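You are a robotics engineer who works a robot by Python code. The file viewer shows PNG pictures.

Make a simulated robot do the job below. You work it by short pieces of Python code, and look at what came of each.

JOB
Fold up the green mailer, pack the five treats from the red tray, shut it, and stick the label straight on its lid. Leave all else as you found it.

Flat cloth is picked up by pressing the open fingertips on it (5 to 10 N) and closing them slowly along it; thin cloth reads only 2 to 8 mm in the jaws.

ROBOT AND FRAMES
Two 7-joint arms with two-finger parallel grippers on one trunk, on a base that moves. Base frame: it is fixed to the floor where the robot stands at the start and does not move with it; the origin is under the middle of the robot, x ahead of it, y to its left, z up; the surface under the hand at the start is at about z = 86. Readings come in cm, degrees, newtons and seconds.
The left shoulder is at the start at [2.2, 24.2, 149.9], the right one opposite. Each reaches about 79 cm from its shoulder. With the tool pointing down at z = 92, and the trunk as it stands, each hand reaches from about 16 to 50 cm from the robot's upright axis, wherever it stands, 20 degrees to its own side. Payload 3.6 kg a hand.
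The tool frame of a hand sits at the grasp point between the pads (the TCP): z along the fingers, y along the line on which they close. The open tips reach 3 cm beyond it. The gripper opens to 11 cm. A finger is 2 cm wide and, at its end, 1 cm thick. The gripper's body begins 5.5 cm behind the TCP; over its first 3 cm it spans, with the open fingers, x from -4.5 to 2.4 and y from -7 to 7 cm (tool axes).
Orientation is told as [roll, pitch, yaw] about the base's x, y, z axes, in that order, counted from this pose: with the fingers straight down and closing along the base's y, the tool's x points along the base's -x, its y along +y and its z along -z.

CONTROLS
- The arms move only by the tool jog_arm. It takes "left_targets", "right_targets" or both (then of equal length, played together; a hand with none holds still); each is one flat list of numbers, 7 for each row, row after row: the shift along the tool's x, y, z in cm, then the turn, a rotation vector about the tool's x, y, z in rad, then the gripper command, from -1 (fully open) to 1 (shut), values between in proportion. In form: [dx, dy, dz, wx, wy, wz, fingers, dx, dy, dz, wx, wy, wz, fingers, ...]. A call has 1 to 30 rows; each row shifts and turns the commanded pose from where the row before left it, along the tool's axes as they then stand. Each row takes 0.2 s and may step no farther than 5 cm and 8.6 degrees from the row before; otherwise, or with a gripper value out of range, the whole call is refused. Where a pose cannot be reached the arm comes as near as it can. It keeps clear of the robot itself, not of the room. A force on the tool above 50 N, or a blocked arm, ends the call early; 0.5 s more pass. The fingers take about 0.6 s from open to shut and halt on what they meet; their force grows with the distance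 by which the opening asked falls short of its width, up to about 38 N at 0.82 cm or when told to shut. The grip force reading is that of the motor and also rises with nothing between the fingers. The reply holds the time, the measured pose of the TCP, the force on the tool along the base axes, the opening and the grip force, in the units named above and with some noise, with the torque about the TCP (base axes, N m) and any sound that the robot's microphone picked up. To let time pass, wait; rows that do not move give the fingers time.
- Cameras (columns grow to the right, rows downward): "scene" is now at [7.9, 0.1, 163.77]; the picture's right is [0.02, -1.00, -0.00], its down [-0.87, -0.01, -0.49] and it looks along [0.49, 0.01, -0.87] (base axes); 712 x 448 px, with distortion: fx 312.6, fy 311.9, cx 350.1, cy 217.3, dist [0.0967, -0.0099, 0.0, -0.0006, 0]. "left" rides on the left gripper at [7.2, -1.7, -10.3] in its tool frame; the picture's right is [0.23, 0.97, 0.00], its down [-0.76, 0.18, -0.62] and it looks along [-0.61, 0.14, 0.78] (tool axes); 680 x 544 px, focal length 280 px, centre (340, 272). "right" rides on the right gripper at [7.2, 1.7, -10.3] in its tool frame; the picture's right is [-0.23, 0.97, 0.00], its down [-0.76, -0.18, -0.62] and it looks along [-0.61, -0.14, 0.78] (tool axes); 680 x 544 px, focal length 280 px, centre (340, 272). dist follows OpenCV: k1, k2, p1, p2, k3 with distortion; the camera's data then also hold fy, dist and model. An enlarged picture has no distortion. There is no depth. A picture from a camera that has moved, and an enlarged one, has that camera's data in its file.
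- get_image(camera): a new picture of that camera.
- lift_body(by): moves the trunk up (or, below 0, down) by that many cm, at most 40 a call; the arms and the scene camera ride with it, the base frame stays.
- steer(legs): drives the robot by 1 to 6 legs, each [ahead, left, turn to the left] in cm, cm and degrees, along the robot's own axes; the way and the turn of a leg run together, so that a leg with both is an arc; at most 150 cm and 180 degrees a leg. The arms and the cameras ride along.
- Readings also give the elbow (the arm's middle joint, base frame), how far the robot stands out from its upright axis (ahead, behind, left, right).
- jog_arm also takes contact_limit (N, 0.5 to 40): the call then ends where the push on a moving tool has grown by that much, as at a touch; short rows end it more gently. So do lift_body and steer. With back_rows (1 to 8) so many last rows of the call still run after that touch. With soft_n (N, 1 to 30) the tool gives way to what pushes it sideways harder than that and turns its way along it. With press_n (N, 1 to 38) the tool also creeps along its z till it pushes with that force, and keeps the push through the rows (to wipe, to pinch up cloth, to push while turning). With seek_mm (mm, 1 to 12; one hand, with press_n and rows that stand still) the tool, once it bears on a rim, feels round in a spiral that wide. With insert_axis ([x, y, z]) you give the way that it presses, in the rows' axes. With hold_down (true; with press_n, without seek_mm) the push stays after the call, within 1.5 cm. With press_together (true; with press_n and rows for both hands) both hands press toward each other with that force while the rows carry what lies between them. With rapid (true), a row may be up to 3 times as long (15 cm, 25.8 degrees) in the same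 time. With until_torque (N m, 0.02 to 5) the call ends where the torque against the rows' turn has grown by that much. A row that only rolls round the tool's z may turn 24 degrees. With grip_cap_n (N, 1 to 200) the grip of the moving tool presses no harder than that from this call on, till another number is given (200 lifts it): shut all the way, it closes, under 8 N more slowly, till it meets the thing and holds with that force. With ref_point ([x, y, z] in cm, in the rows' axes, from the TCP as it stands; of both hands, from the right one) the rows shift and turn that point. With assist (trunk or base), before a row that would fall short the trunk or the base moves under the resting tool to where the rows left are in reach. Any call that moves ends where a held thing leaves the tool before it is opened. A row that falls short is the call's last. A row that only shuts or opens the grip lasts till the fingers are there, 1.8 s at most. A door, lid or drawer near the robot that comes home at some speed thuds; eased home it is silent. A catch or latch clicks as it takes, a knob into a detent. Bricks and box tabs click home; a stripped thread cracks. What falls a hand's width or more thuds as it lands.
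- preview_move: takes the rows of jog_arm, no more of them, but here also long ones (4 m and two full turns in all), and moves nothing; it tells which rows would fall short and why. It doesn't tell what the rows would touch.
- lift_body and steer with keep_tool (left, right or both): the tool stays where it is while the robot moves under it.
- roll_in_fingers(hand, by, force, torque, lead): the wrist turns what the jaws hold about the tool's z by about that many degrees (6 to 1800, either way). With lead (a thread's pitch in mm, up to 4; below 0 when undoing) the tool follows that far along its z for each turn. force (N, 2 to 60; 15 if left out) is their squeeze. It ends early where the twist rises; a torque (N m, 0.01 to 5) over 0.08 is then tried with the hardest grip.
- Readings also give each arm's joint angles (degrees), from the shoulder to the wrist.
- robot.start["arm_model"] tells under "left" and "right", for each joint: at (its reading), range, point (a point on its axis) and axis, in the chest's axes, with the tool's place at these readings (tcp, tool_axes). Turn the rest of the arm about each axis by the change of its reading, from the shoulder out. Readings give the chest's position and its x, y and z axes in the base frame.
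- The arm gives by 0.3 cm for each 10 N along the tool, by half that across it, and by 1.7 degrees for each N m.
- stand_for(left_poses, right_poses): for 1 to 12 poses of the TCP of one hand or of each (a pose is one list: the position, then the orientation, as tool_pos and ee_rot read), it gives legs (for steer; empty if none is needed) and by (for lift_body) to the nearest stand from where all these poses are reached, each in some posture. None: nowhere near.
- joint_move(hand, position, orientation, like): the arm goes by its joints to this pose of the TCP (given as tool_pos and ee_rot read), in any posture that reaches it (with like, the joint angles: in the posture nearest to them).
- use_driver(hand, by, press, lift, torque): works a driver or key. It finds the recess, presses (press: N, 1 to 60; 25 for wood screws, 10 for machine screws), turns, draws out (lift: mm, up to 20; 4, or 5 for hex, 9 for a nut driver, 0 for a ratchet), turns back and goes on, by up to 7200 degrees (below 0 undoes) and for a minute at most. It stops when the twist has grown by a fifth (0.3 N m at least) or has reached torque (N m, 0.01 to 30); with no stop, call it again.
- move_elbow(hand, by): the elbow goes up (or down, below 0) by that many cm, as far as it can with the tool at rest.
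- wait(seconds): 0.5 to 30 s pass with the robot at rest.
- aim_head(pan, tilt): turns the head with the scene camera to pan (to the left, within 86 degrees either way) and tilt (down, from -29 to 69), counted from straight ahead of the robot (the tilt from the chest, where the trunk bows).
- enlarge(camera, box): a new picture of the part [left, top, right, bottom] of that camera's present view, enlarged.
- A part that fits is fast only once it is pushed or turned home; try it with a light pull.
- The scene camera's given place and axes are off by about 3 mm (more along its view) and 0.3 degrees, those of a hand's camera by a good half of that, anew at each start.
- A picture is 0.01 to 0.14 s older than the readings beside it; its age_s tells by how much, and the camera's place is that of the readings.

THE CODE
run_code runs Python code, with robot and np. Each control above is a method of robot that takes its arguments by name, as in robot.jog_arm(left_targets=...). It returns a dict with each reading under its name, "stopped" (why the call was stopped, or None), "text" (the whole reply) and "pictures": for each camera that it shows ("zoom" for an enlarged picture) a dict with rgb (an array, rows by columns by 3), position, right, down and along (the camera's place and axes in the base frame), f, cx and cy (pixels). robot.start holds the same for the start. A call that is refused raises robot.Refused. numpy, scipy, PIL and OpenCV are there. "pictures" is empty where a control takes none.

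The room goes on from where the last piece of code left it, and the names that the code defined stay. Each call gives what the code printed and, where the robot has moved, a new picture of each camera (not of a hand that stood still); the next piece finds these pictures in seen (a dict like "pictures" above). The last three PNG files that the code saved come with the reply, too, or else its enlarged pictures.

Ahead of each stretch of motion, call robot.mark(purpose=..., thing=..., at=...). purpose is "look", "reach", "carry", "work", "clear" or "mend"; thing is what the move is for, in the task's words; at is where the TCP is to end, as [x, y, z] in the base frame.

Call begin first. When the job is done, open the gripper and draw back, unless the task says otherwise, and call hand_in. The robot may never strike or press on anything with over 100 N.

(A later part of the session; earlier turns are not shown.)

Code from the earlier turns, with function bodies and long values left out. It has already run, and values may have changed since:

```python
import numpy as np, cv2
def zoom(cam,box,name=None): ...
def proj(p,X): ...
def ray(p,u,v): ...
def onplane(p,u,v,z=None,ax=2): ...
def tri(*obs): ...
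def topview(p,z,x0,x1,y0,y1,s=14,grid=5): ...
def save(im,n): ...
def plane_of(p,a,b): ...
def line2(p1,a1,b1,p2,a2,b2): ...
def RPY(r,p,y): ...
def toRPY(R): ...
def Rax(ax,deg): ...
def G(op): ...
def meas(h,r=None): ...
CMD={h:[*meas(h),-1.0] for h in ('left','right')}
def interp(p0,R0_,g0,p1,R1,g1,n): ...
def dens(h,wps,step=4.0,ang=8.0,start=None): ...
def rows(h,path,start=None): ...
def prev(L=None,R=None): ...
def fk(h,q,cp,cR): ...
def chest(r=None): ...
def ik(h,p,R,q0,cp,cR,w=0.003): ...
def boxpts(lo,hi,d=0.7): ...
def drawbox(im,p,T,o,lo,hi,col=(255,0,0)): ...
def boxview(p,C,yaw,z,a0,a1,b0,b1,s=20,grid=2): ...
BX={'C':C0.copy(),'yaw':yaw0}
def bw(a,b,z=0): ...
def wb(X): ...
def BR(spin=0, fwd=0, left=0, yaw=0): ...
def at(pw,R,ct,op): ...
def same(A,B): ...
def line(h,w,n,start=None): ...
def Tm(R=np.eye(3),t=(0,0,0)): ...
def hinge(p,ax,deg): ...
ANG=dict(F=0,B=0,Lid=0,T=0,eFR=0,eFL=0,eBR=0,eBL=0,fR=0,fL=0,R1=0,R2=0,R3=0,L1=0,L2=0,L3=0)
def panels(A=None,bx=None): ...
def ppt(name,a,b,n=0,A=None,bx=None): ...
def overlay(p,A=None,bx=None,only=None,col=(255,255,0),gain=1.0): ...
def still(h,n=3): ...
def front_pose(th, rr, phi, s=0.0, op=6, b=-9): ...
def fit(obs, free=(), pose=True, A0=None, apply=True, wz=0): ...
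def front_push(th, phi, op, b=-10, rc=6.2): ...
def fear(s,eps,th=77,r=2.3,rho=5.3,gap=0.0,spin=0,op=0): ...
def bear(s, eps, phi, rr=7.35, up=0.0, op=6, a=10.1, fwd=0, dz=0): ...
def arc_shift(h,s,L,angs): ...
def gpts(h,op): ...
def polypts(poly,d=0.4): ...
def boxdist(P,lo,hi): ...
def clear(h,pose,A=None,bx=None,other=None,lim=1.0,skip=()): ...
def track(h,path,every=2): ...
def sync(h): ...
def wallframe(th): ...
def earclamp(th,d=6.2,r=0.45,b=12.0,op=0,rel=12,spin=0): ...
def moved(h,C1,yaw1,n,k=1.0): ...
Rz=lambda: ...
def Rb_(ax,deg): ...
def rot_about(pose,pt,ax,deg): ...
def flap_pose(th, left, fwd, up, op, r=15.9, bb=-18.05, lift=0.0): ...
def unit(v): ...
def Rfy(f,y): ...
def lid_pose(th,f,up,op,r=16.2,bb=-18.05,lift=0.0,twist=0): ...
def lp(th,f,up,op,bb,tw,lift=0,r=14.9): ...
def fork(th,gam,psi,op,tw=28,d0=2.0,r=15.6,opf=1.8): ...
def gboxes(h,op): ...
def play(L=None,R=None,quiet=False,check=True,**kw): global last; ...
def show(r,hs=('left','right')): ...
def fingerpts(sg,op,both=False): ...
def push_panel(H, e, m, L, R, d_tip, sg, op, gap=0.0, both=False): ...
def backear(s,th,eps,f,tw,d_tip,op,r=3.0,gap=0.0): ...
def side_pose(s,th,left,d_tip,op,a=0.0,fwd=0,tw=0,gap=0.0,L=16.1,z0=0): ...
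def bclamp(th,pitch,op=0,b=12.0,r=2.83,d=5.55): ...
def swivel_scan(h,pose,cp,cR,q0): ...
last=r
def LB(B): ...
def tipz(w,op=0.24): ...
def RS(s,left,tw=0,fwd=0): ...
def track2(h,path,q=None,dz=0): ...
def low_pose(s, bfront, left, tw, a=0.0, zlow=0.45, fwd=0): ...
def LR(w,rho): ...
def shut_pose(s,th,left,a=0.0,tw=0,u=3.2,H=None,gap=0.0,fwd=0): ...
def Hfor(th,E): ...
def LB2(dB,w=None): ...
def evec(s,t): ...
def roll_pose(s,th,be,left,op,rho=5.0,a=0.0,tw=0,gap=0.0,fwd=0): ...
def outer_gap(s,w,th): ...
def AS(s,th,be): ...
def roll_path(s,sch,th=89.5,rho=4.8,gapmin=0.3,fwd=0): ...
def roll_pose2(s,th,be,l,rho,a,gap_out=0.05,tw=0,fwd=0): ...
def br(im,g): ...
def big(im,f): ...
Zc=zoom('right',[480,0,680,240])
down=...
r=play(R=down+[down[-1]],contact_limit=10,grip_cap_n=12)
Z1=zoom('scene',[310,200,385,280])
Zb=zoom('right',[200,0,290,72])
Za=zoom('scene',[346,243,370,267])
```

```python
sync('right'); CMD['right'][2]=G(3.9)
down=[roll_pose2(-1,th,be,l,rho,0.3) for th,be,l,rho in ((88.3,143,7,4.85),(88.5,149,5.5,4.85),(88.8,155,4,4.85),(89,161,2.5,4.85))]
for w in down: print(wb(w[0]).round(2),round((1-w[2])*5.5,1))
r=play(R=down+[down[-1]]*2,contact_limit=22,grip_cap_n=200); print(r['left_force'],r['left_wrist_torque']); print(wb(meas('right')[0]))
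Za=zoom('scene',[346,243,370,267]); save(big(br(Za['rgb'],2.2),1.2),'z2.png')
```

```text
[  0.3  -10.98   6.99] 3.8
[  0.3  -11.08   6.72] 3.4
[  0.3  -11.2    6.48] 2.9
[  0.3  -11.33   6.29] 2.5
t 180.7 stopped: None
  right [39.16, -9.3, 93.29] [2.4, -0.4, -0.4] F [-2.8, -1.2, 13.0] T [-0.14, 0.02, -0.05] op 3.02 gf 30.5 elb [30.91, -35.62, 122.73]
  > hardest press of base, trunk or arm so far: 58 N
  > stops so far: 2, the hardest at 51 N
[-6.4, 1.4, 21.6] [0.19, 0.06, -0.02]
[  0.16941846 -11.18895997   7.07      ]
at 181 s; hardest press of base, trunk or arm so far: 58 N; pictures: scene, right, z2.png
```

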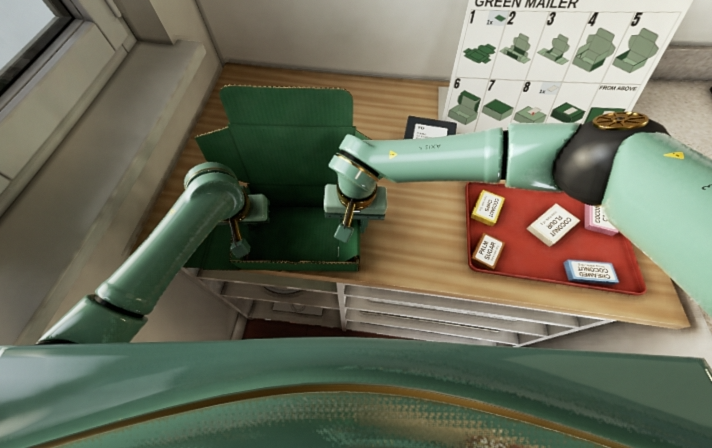

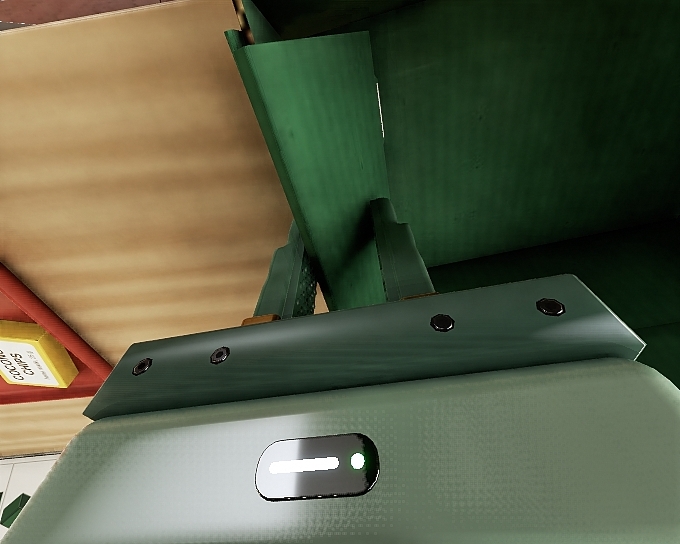

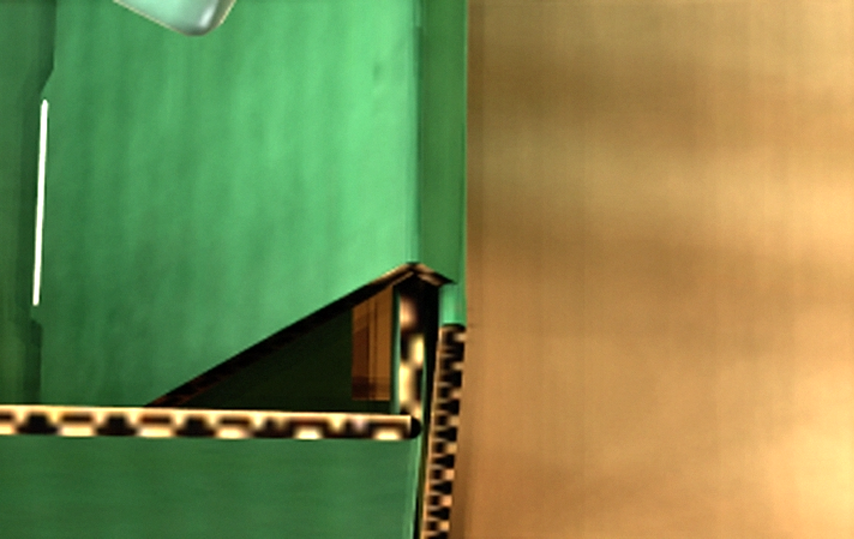

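```python
sync('left'); p,R=meas('left'); q=wb(p)
Lo=(bw(q[0]+0.3,11.55,q[2]+1.0),BR(fwd=8,yaw=2),G(1.6))
Lp=[(p,R,G(1.0)),(p+[0,0,0.15],R,G(1.6))]+interp(p+[0,0,0.15],R,G(1.6),*Lo,2)+[Lo]
robot.mark(purpose='work',thing='mailer back wall',at=[float(v) for v in Lo[0]])
r=play(L=Lp); show(r,('right',)); print(wb(meas('right')[0]))
Za=zoom('scene',[346,243,370,267]); save(big(br(Za['rgb'],2.2),1.2),'z2.png')
```

```text
t 184.3 stopped: stopped in row 5 (right hand): the held thing left the tool; the commanded pose is now the measured one
  left [42.0, 13.45, 90.07] [-0.1, -7.4, 1.9] F [0.6, 0.5, 0.4] T [-0.02, 0.0, 0.0] op 1.63 gf 0.3 elb [12.72, 24.32, 107.54]
  > hardest press of base, trunk or arm so far: 58 N
  > stops so far: 2, the hardest at 51 N
t 184.3 stopped: stopped in row 5 (right hand): the held thing left the tool; the commanded pose is now the measured one
  right [39.52, -9.43, 92.96] [2.2, -0.1, -0.3] F [-0.4, 0.7, 0.1] T [-0.03, 0.0, 0.02] op 2.47 gf 2.5 elb [31.11, -35.89, 122.51]
  > hardest press of base, trunk or arm so far: 58 N
  > stops so far: 2, the hardest at 51 N
[  0.52983865 -11.31779044   6.74      ]
at 184 s; hardest press of base, trunk or arm so far: 58 N; pictures: scene, right, left, z2.png
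```

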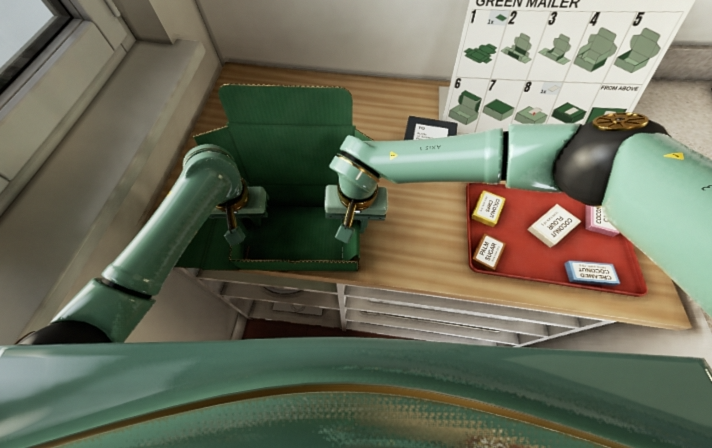

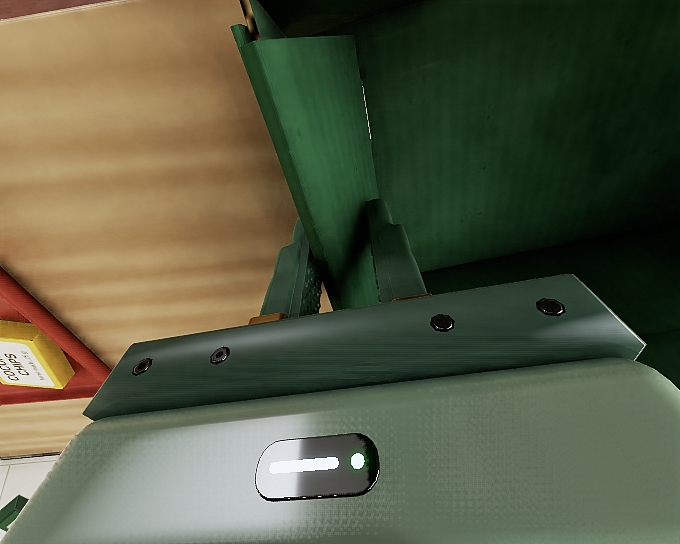

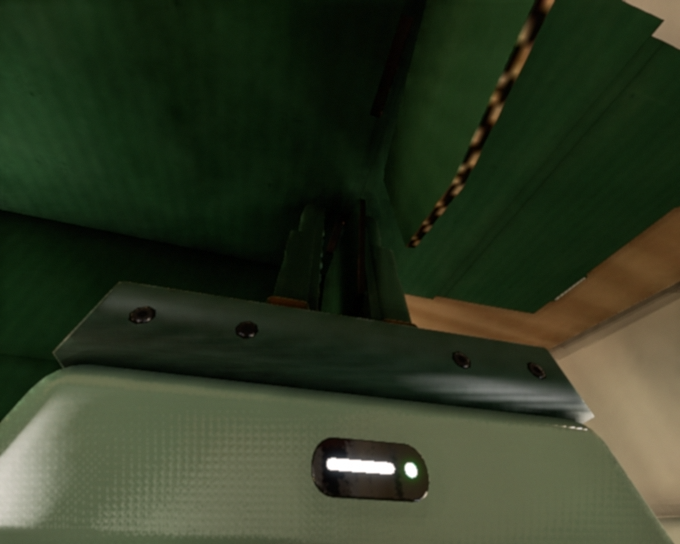

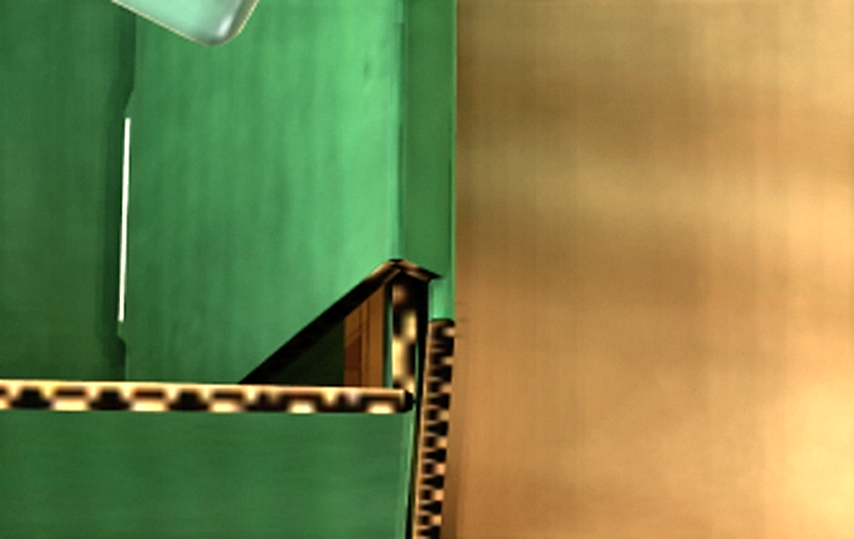

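```python
sync('right'); sync('left'); CMD['left'][2]=G(1.6); CMD['right'][2]=G(2.47)
Rp=[(bw(0.5,-11.5,6.3),BR(left=1.5),G(1.9)),(bw(0.5,-11.7,6.1),BR(left=0.5),G(1.4)),(bw(0.5,-11.85,6.0),BR(),G(0.8)),(bw(0.5,-11.9,6.0),BR(),1.0)]
robot.mark(purpose='work',thing='mailer right inner panel',at=[float(v) for v in Rp[-1][0]])
r=play(R=Rp+[Rp[-1]]*3); print(wb(meas('right')[0]))
Za=zoom('scene',[346,243,370,267]); save(big(br(Za['rgb'],2.2),1.2),'z2.png')
```

```text
t 185.7 stopped: None
  right [39.52, -9.96, 92.56] [0.1, -0.3, -0.2] F [-0.1, 2.7, 10.0] T [-0.03, -0.11, -0.01] op 0.81 gf 38.5 elb [31.38, -35.43, 122.95]
  > hardest press of base, trunk or arm so far: 58 N
  > stops so far: 2, the hardest at 51 N
[  0.53155945 -11.84778765   6.34      ]
at 186 s; hardest press of base, trunk or arm so far: 58 N; pictures: scene, right, z2.png
```

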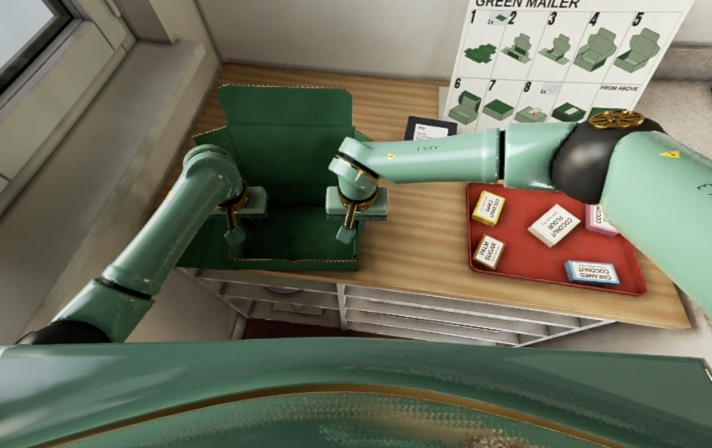

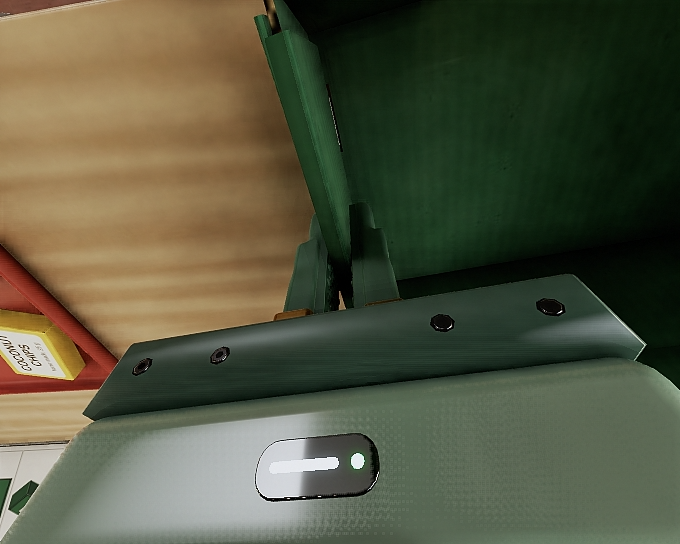

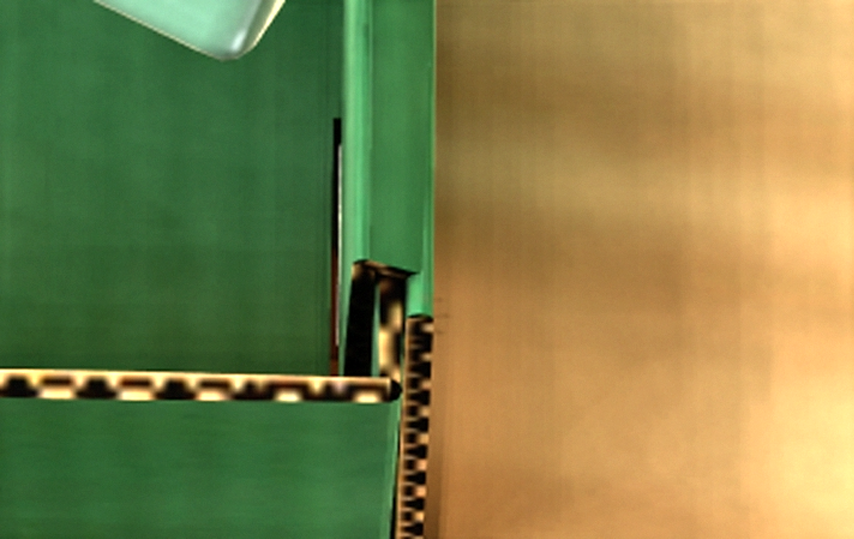

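```python
print(last['text'])
Zb=zoom('right',[240,0,380,170]); save(big(br(Zb['rgb'],3),1.6),'z1.png')
Zc=zoom('right',[305,70,365,160]); save(big(br(Zc['rgb'],4),1.6),'z2.png')
Zd=zoom('right',[240,0,320,64]); save(big(br(Zd['rgb'],3),1.3),'z0.png')
```

```text
clock: 185.7
left_tool_pos: [41.96, 13.45, 90.06]
left_ee_rot: [-0.1, -7.5, 1.9]
left_force: [-0.8, -0.2, 0.6]
left_mean force: [0.06, 0.04, 0.19]
left_wrist_torque: [0.02, -0.03, -0.02]
left_opening: 1.63
left_grip_force: 0.5
left_joint angles: [16.2, 19.4, -24.5, 93.6, 56.5, -111.5, 62.6]
left_elbow: [12.72, 24.32, 107.54]
right_tool_pos: [39.52, -9.96, 92.56]
right_ee_rot: [0.1, -0.3, -0.2]
right_force: [-0.1, 2.7, 10.0]
right_mean force: [0.43, 2.13, 9.41]
right_wrist_torque: [-0.03, -0.11, -0.01]
right_opening: 0.81
right_grip_force: 38.5
right_joint angles: [68.8, 9.1, -104.6, 80.4, -134.8, 81.9, -125.1]
right_elbow: [31.38, -35.43, 122.95]
right joints allow a turn about the tool's z of: [310.0, -60.0]
trunk travel left (down, up): [-47.2, 29.1]
robot x, y, heading: [-0.56, -8.86, 0.2]
stands out: [46.1, 27.4, 40.5, 33.1]
chest position: [0.91, -8.95, 135.88]
chest axes: [[0.9993, -0.001, -0.0374], [0.001, 1.0, -0.0003], [0.0374, 0.0003, 0.9993]]
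head pan, tilt: [1.0, 60.7]
hardest press of base, trunk or arm so far: 58 N
stops so far: 2, the hardest at 51 N
at 186 s; hardest press of base, trunk or arm so far: 58 N; pictures: z1.png, z2.png, z0.png
```

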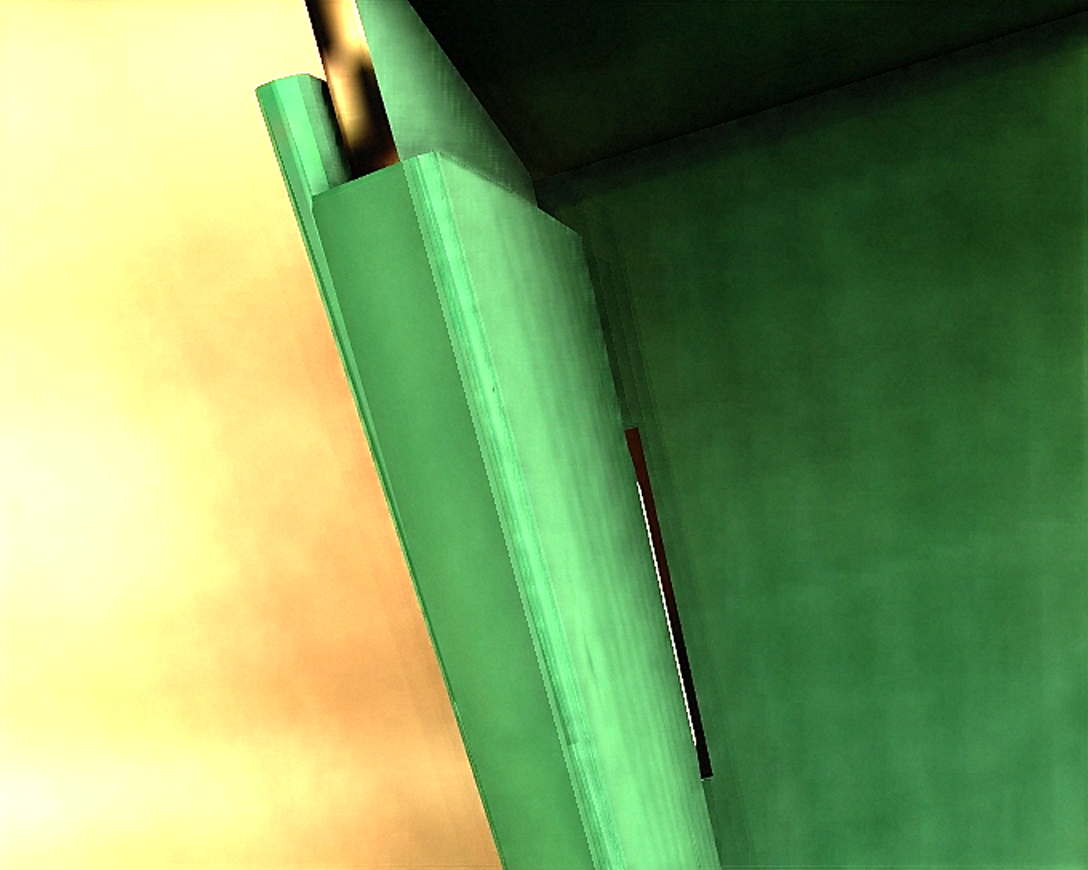

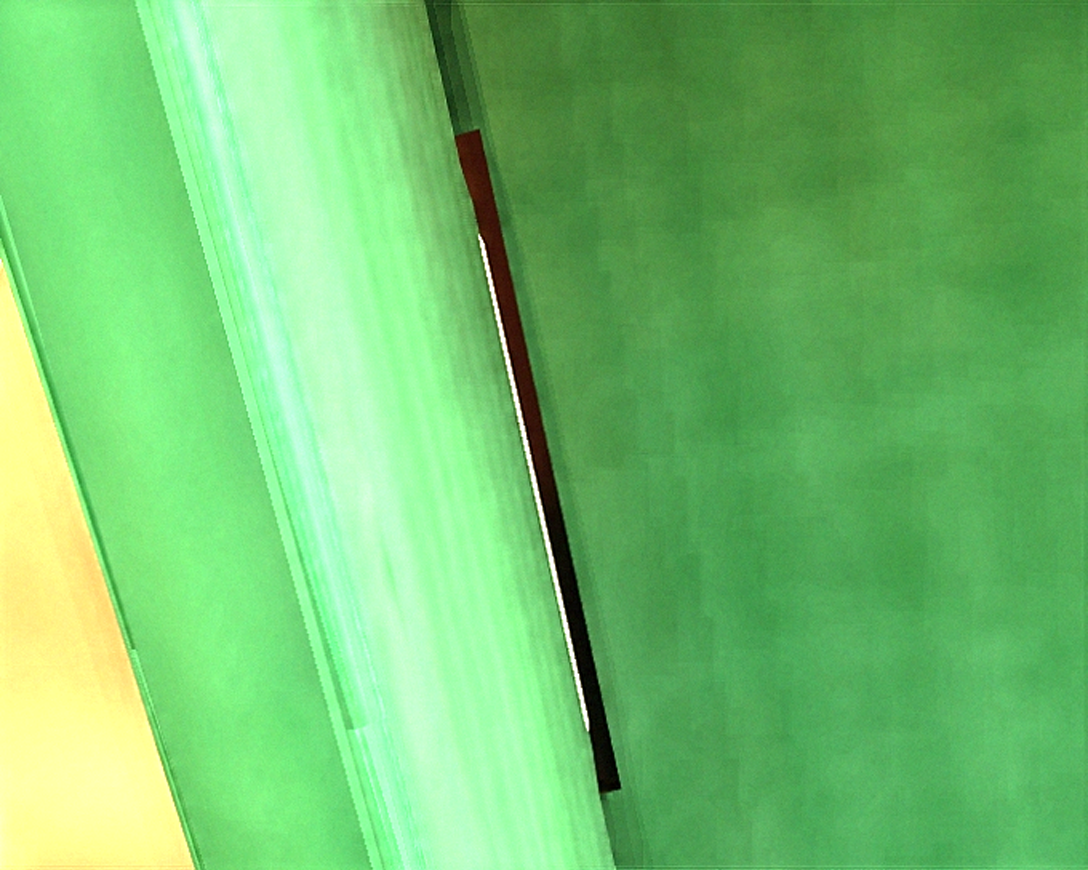

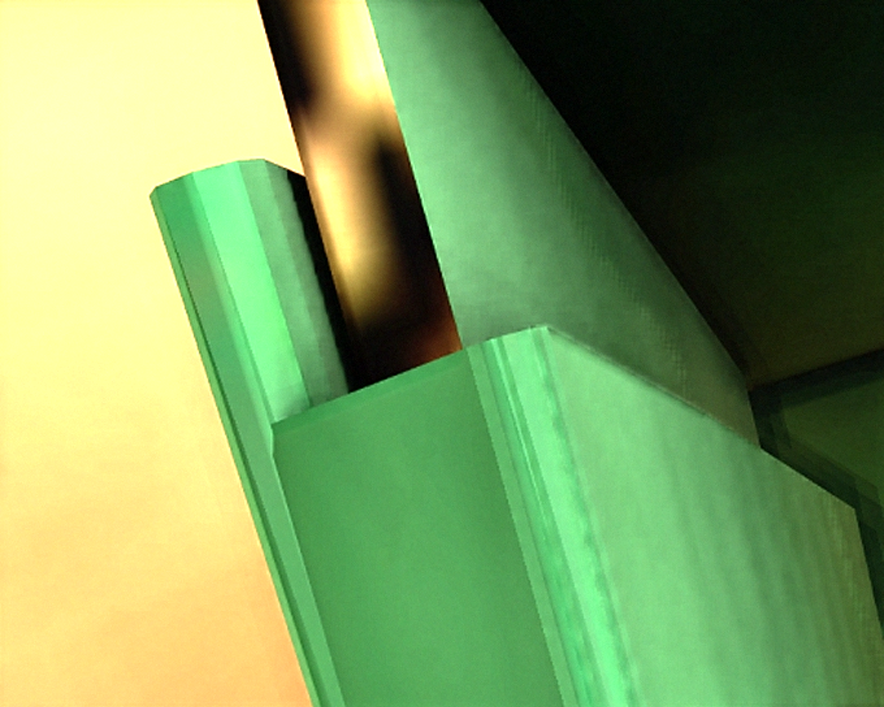

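```python
p,R,g=CMD['right']
Rp=[(p,R,1.0)]*2+[(p+[0,0,-0.4*k],R,1.0) for k in range(1,6)]
robot.mark(purpose='work',thing='mailer right tabs',at=[float(v) for v in Rp[-1][0]])
r=play(R=Rp+[Rp[-1]],grip_cap_n=16,contact_limit=34); print(wb(meas('right')[0]))
Za=zoom('scene',[346,243,370,267]); save(big(br(Za['rgb'],2.2),1.2),'z2.png')
```

```text
t 188.2 stopped: None
  right [39.59, -10.0, 90.91] [-0.1, -0.2, -0.2] F [-0.1, -1.8, 19.2] T [-0.12, -0.02, 0.01] op 0.9 gf 14.8 elb [31.3, -34.81, 122.16]
  > hardest press of base, trunk or arm so far: 58 N
  > stops so far: 2, the hardest at 51 N
[  0.60168896 -11.88756016   4.69      ]
at 188 s; hardest press of base, trunk or arm so far: 58 N; pictures: scene, right, z2.png
```

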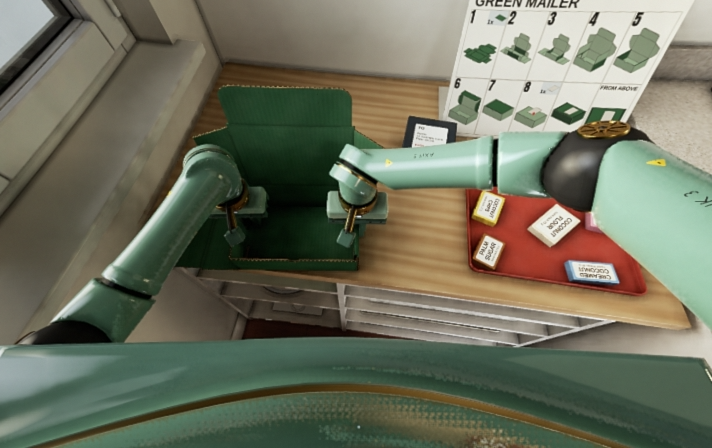

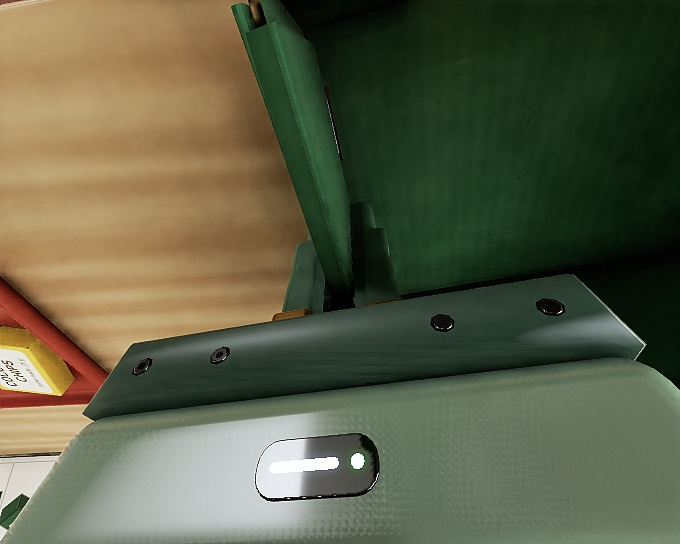

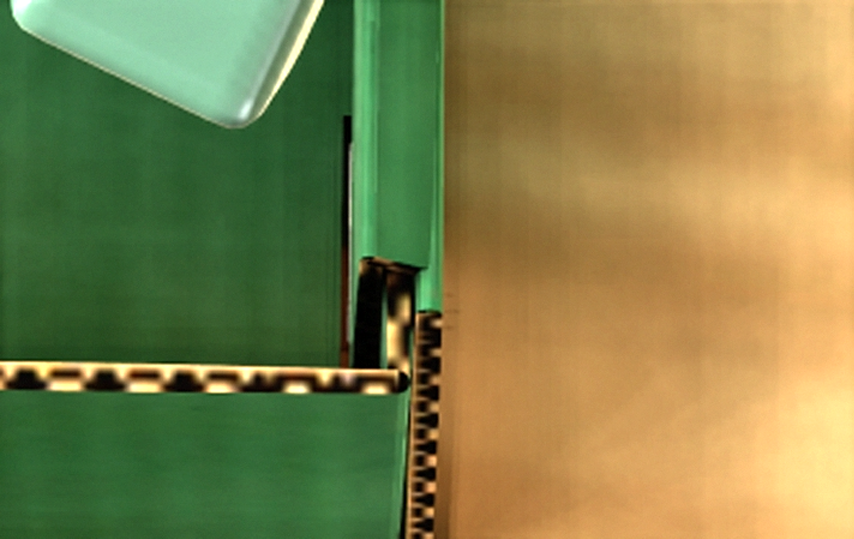

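```python
ZL=zoom('left',[340,0,460,140]); save(big(br(ZL['rgb'],6),1.5),'z0.png')
Zc=zoom('right',[305,75,365,175]); save(big(br(Zc['rgb'],4),1.5),'z1.png')
Z1=zoom('scene',[215,225,375,280]); save(big(br(Z1['rgb'],3),2),'z2.png')
```

```text
at 188 s; hardest press of base, trunk or arm so far: 58 N; pictures: z0.png, z1.png, z2.png
```

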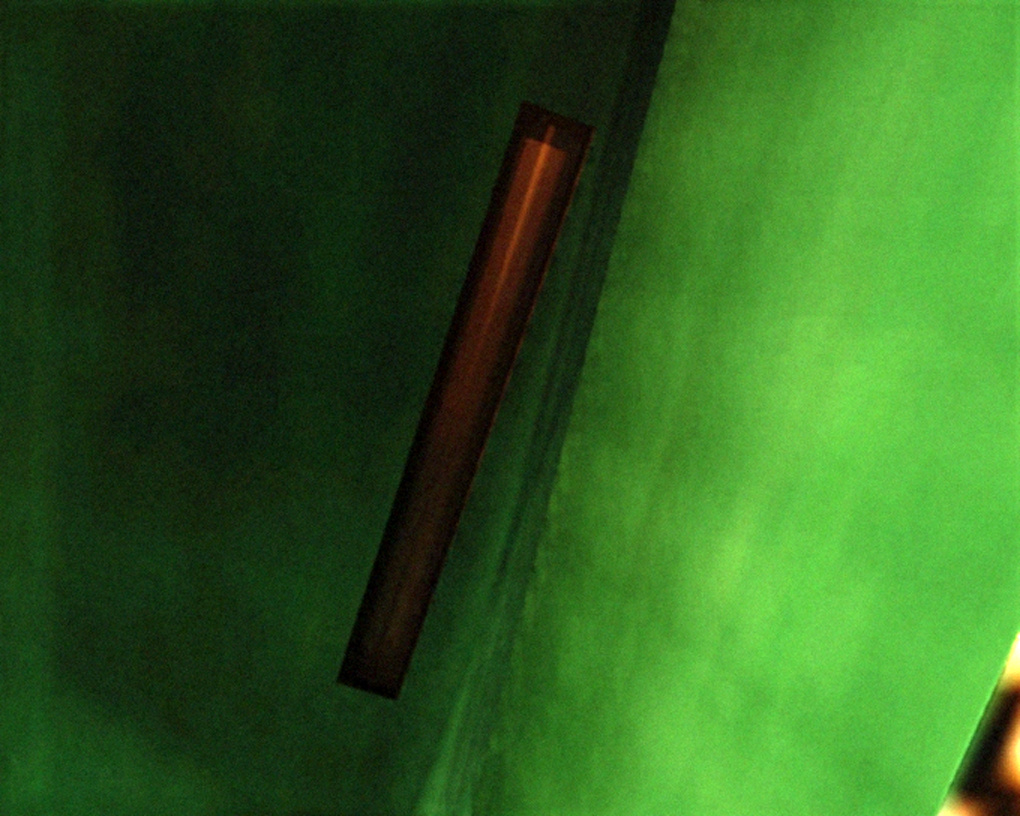

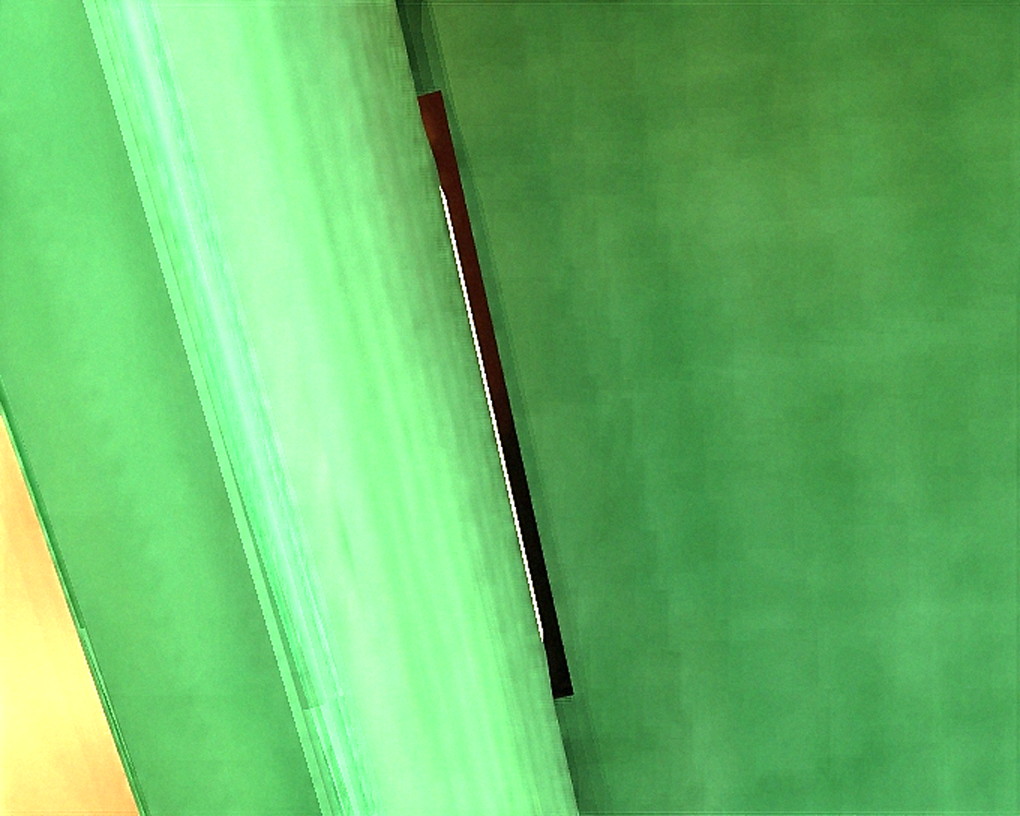

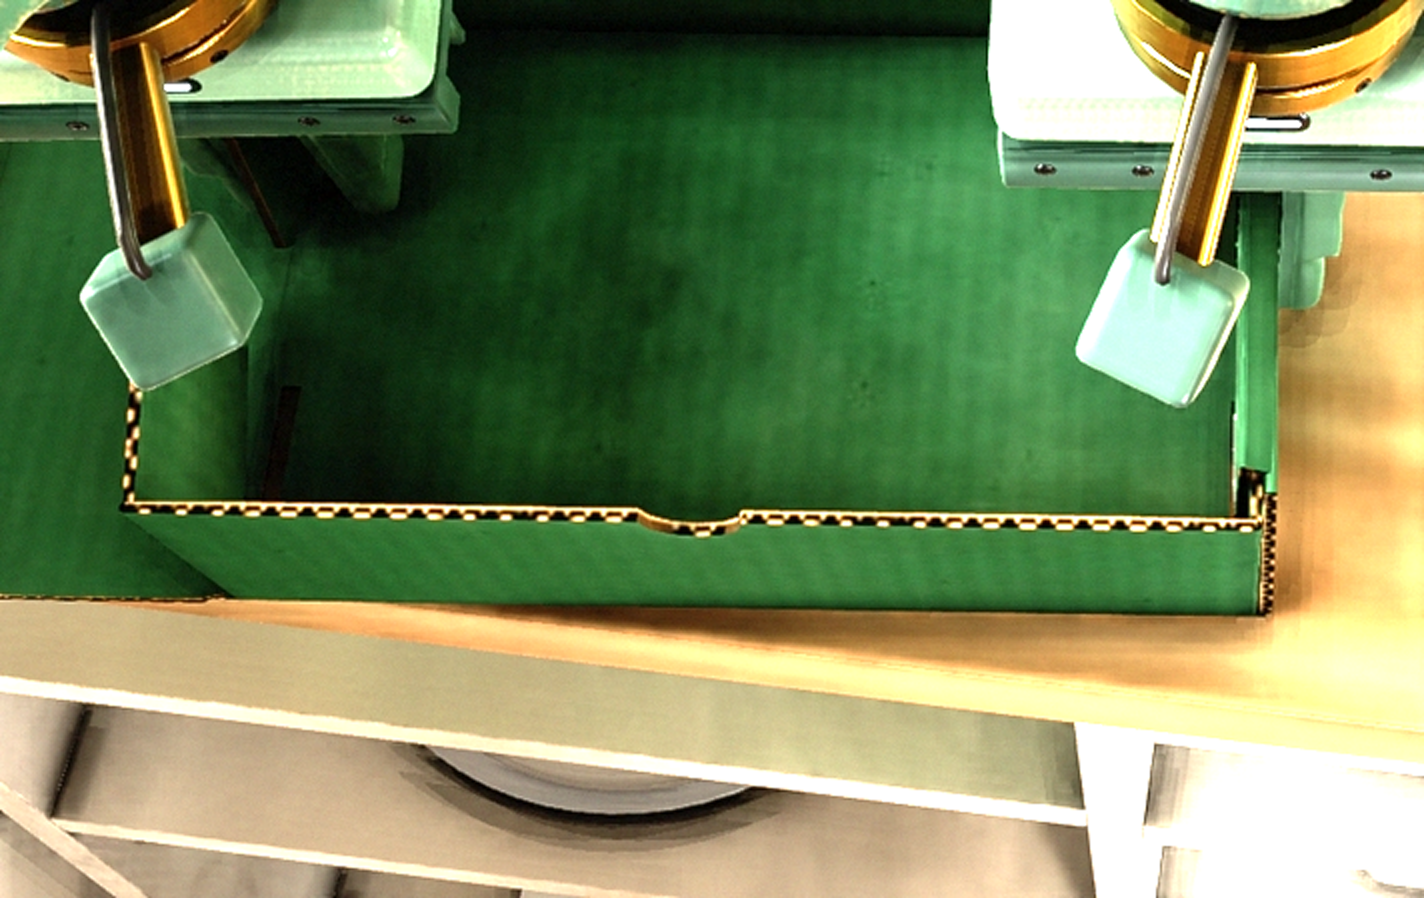

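```python
for u,v in ((522,100),(596,127),(399,700),(337,683)): print(wb(onplane(ZL,u/1.5,v/1.5,86.22)).round(2))
print('right')
for u,v in ((441,91),(573,695),(418,96),(553,697)): print(wb(onplane(Zc,u/1.5,v/1.5,86.22)).round(2))
for z in (0,0.2,0.4):
    print(z,[wb(onplane(Zc,u/1.5,v/1.5,86.22+z)).round(2) for u,v in ((441,186),(543,643))], wb(onplane(Za,352/1.2,143/1.2,86.22+z)).round(2))
print('slot far end scene',wb(onplane(Za,344/1.2,116/1.2,86.22)).round(2), 'cam',wb(Zc['position']))
obs=[(Z1,63,254,'F',-15.5,11.95),(Z1,629,262,'F',-15.5,-11.95),(Z1,632,307,'base',-7.9,-12.2),(Z1,636,247,'R1',-7.93,-20.05)]
fit(obs,free=('F',),A0={'R1':90},apply=False);
```

```text
[-5.32 11.43  0.  ]
[-5.32 11.91  0.  ]
[-2.03 11.92  0.  ]
[-2.01 11.44  0.  ]
right
[ -5.51 -11.18   0.  ]
[ -2.21 -11.18   0.  ]
[ -5.51 -11.31   0.  ]
[ -2.23 -11.31   0.  ]
0 [array([ -5.08, -11.29,   0.  ]), array([ -2.56, -11.3 ,   0.  ])] [ -2.5  -11.29   0.  ]
0.2 [array([ -5.1 , -11.28,   0.2 ]), array([ -2.62, -11.28,   0.2 ])] [ -2.59 -11.28   0.2 ]
0.4 [array([ -5.12, -11.26,   0.4 ]), array([ -2.67, -11.27,   0.4 ])] [ -2.68 -11.28   0.4 ]
slot far end scene [ -2.17 -11.19   0.  ] cam [ -6.673565   -10.28117296  14.96      ]
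C [39.23  2.09 86.22] yaw 0.06 {'F': np.float64(84.5)} res [0.06 0.03 0.04 0.1 ]
at 188 s; hardest press of base, trunk or arm so far: 58 N; pictures: none, as the robot has not moved
```

```python
BX['C']=np.array([39.25,1.95,86.22]); BX['yaw']=0.0; ANG.update(F=84.5,B=85,R1=90,R2=66,R3=114)
pm,Rm=meas('right'); sync('right'); CMD['right'][2]=1.0
T0=pm+Rm@np.array([0,0,3.])
def rp(pitch,dz,op): return at(T0+[0,0,dz],BR(fwd=pitch),[0,0,3],op)
Rp=[rp(0,-0.2,1.3),rp(0,0,1.3)]+[rp(p_,0,1.3) for p_ in (5,10.5,16,21)]+[rp(21,-0.3,1.3)]
for w in Rp[-2:]: print(clear('right',w,lim=1.5,skip=('R1','R3','eFR','eBR')))
r=play(R=Rp+[Rp[-1]],grip_cap_n=200); print(wb(meas('right')[0]))
Zc=zoom('scene',[330,225,385,280]); save(big(br(Zc['rgb'],2.6),1.5),'z1.png')
```

```text
[('f+', 'base', 1.4), ('f-', 'base', 1.5), ('u+', 'R2', 0.4), ('u-', 'R2', 0.4), ('body', 'R2', 0.8)]
[('f+', 'base', 1.1), ('f-', 'base', 1.2), ('u+', 'R2', 0.4), ('u-', 'R2', 0.4), ('body', 'R2', 0.5), ('f+', 'table', 1.2), ('f-', 'table', 1.2)]
t 189.8 stopped: None
  right [38.5, -10.0, 90.3] [0.3, -21.0, -0.4] F [0.6, 1.2, 1.4] T [0.03, -0.04, -0.02] op 1.31 gf 1.6 elb [31.51, -35.01, 123.3]
  > hardest press of base, trunk or arm so far: 58 N
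  > stops so far: 2, the hardest at 51 N
[ -0.75 -11.95   4.08]
at 190 s; hardest press of base, trunk or arm so far: 58 N; pictures: scene, right, z1.png
```

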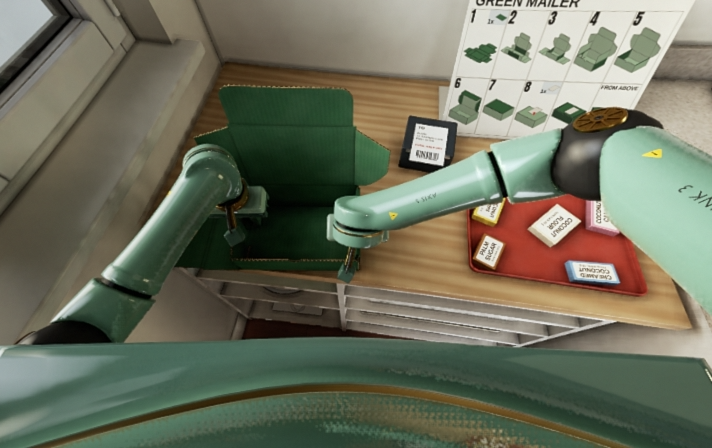

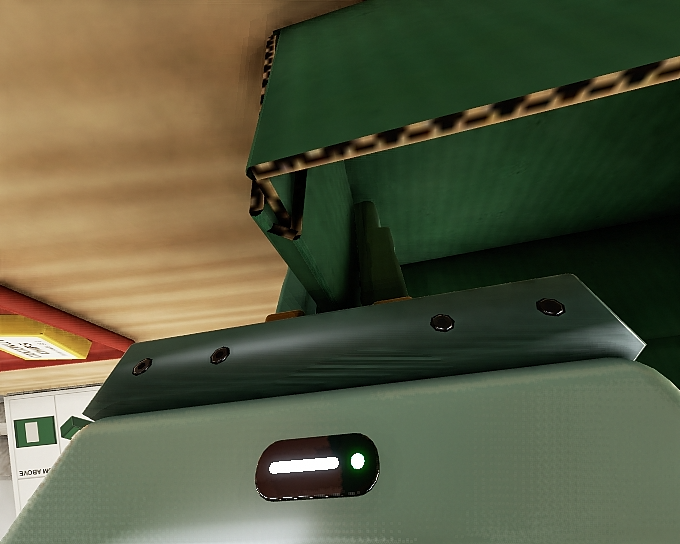

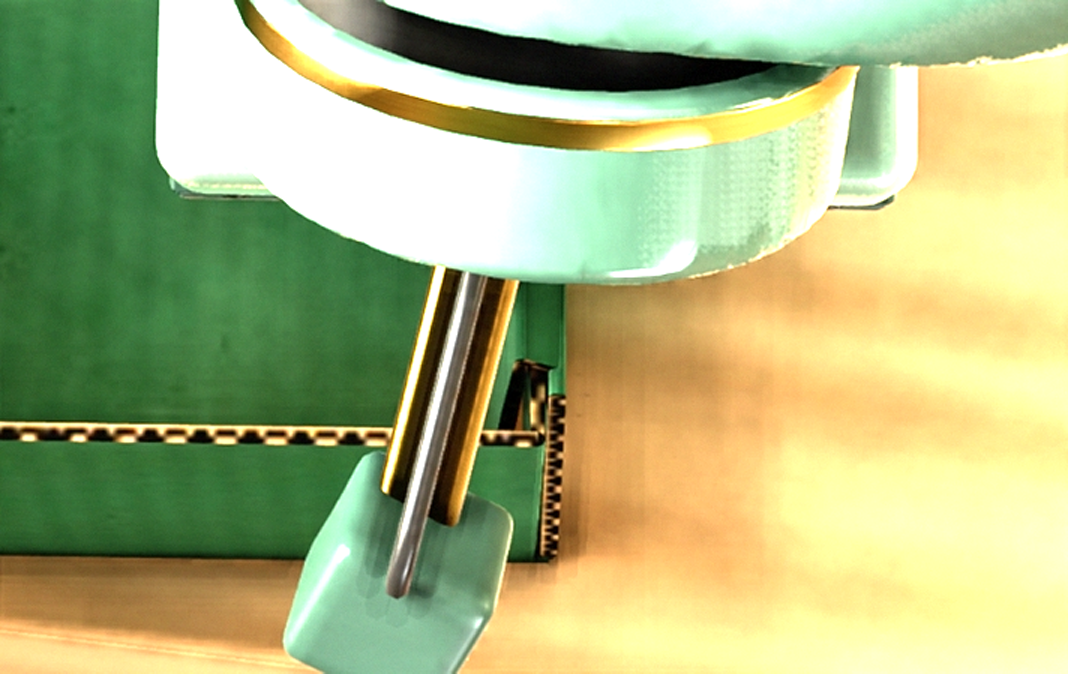

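```python
p,R,g=CMD['right']
Rp=[(p,R,1.0)]*4+[(p+[0,0,-0.3*k],R,1.0) for k in range(1,7)]
r=play(R=Rp+[Rp[-1]],grip_cap_n=9,contact_limit=32); print(wb(meas('right')[0]))
Zd=zoom('right',[225,140,365,260]); save(big(br(Zd['rgb'],3),1.3),'z0.png')
```

```text
t 192.7 stopped: stopped in row 11 (right hand): the force on the tool changed by as much as was asked; the commanded pose now lies on the row's line, as far along as the tool got
  right [38.6, -10.02, 89.96] [-0.1, -20.2, -0.4] F [2.0, -0.4, 3.6] T [0.02, 0.34, 0.04] op 0.93 gf 7.2 elb [31.37, -34.94, 122.82]
  > hardest press of base, trunk or arm so far: 58 N
  > stops so far: 2, the hardest at 51 N
[ -0.65 -11.97   3.74]
at 193 s; hardest press of base, trunk or arm so far: 58 N; pictures: scene, right, z0.png
```

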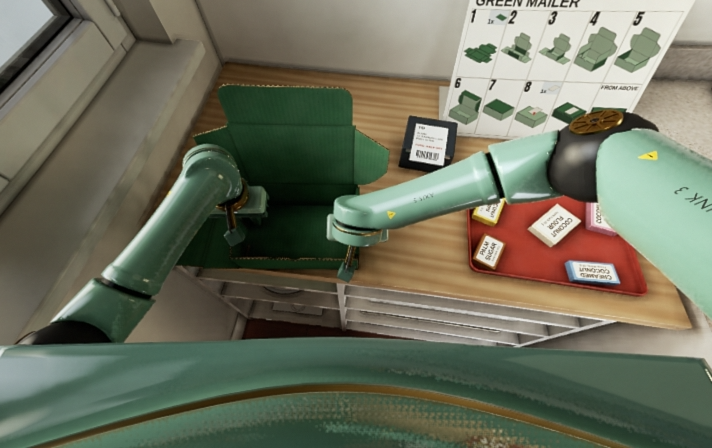

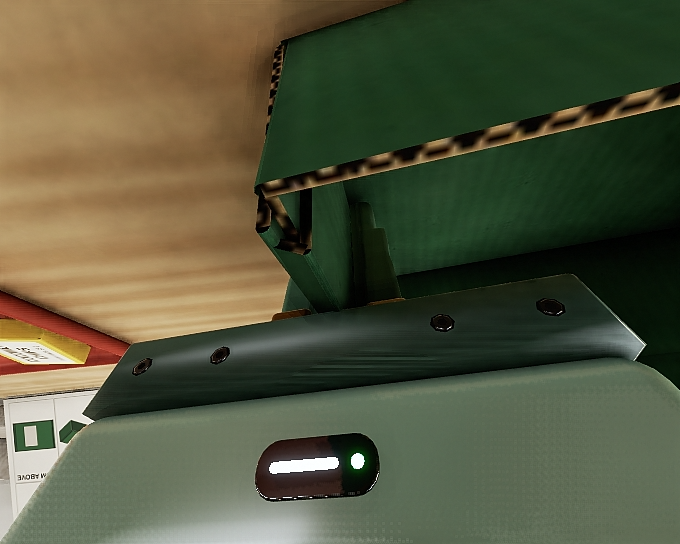

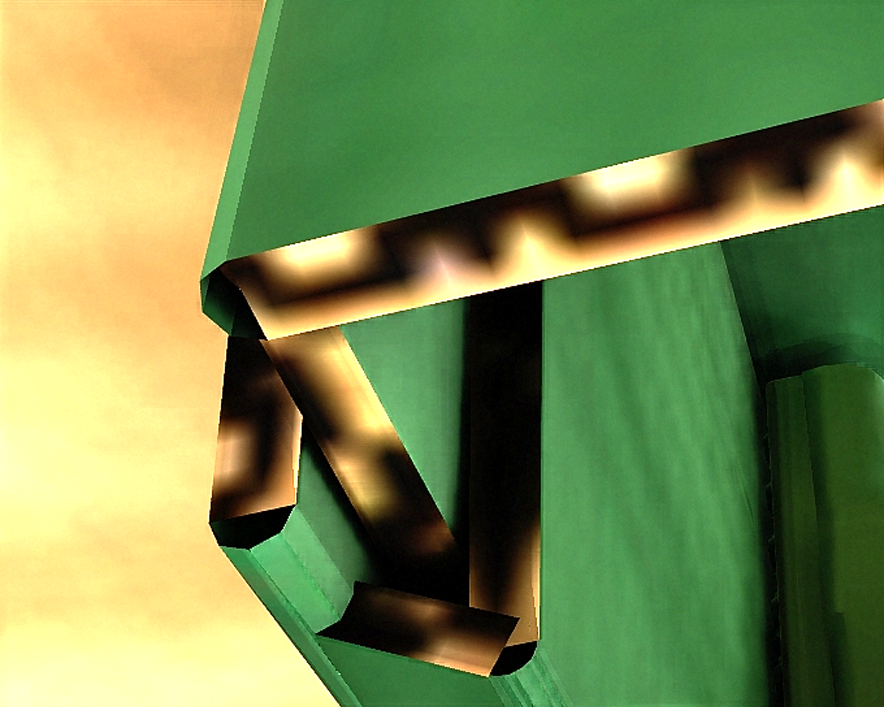

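```python
sync('right'); CMD['right'][2]=1.0
p,R,g=CMD['right']; ax=(R.T@np.array([0,0,-1.])).tolist()
r=play(R=still('right',6),press_n=38,insert_axis=ax,hold_down=True); print(wb(meas('right')[0]))
Zd=zoom('right',[225,140,365,270]); save(big(br(Zd['rgb'],3),1.3),'z0.png')
```

```text
t 194.1 stopped: None
  right [38.59, -10.12, 89.61] [-0.1, -19.4, -0.6] F [2.5, -5.6, 36.0] T [-0.19, 1.01, -0.05] op 0.95 gf 8.6 elb [31.53, -34.73, 122.81]
  > hardest press of base, trunk or arm so far: 58 N
  > stops so far: 2, the hardest at 51 N
[ -0.66 -12.07   3.39]
at 195 s; hardest press of base, trunk or arm so far: 58 N; pictures: scene, right, z0.png
```

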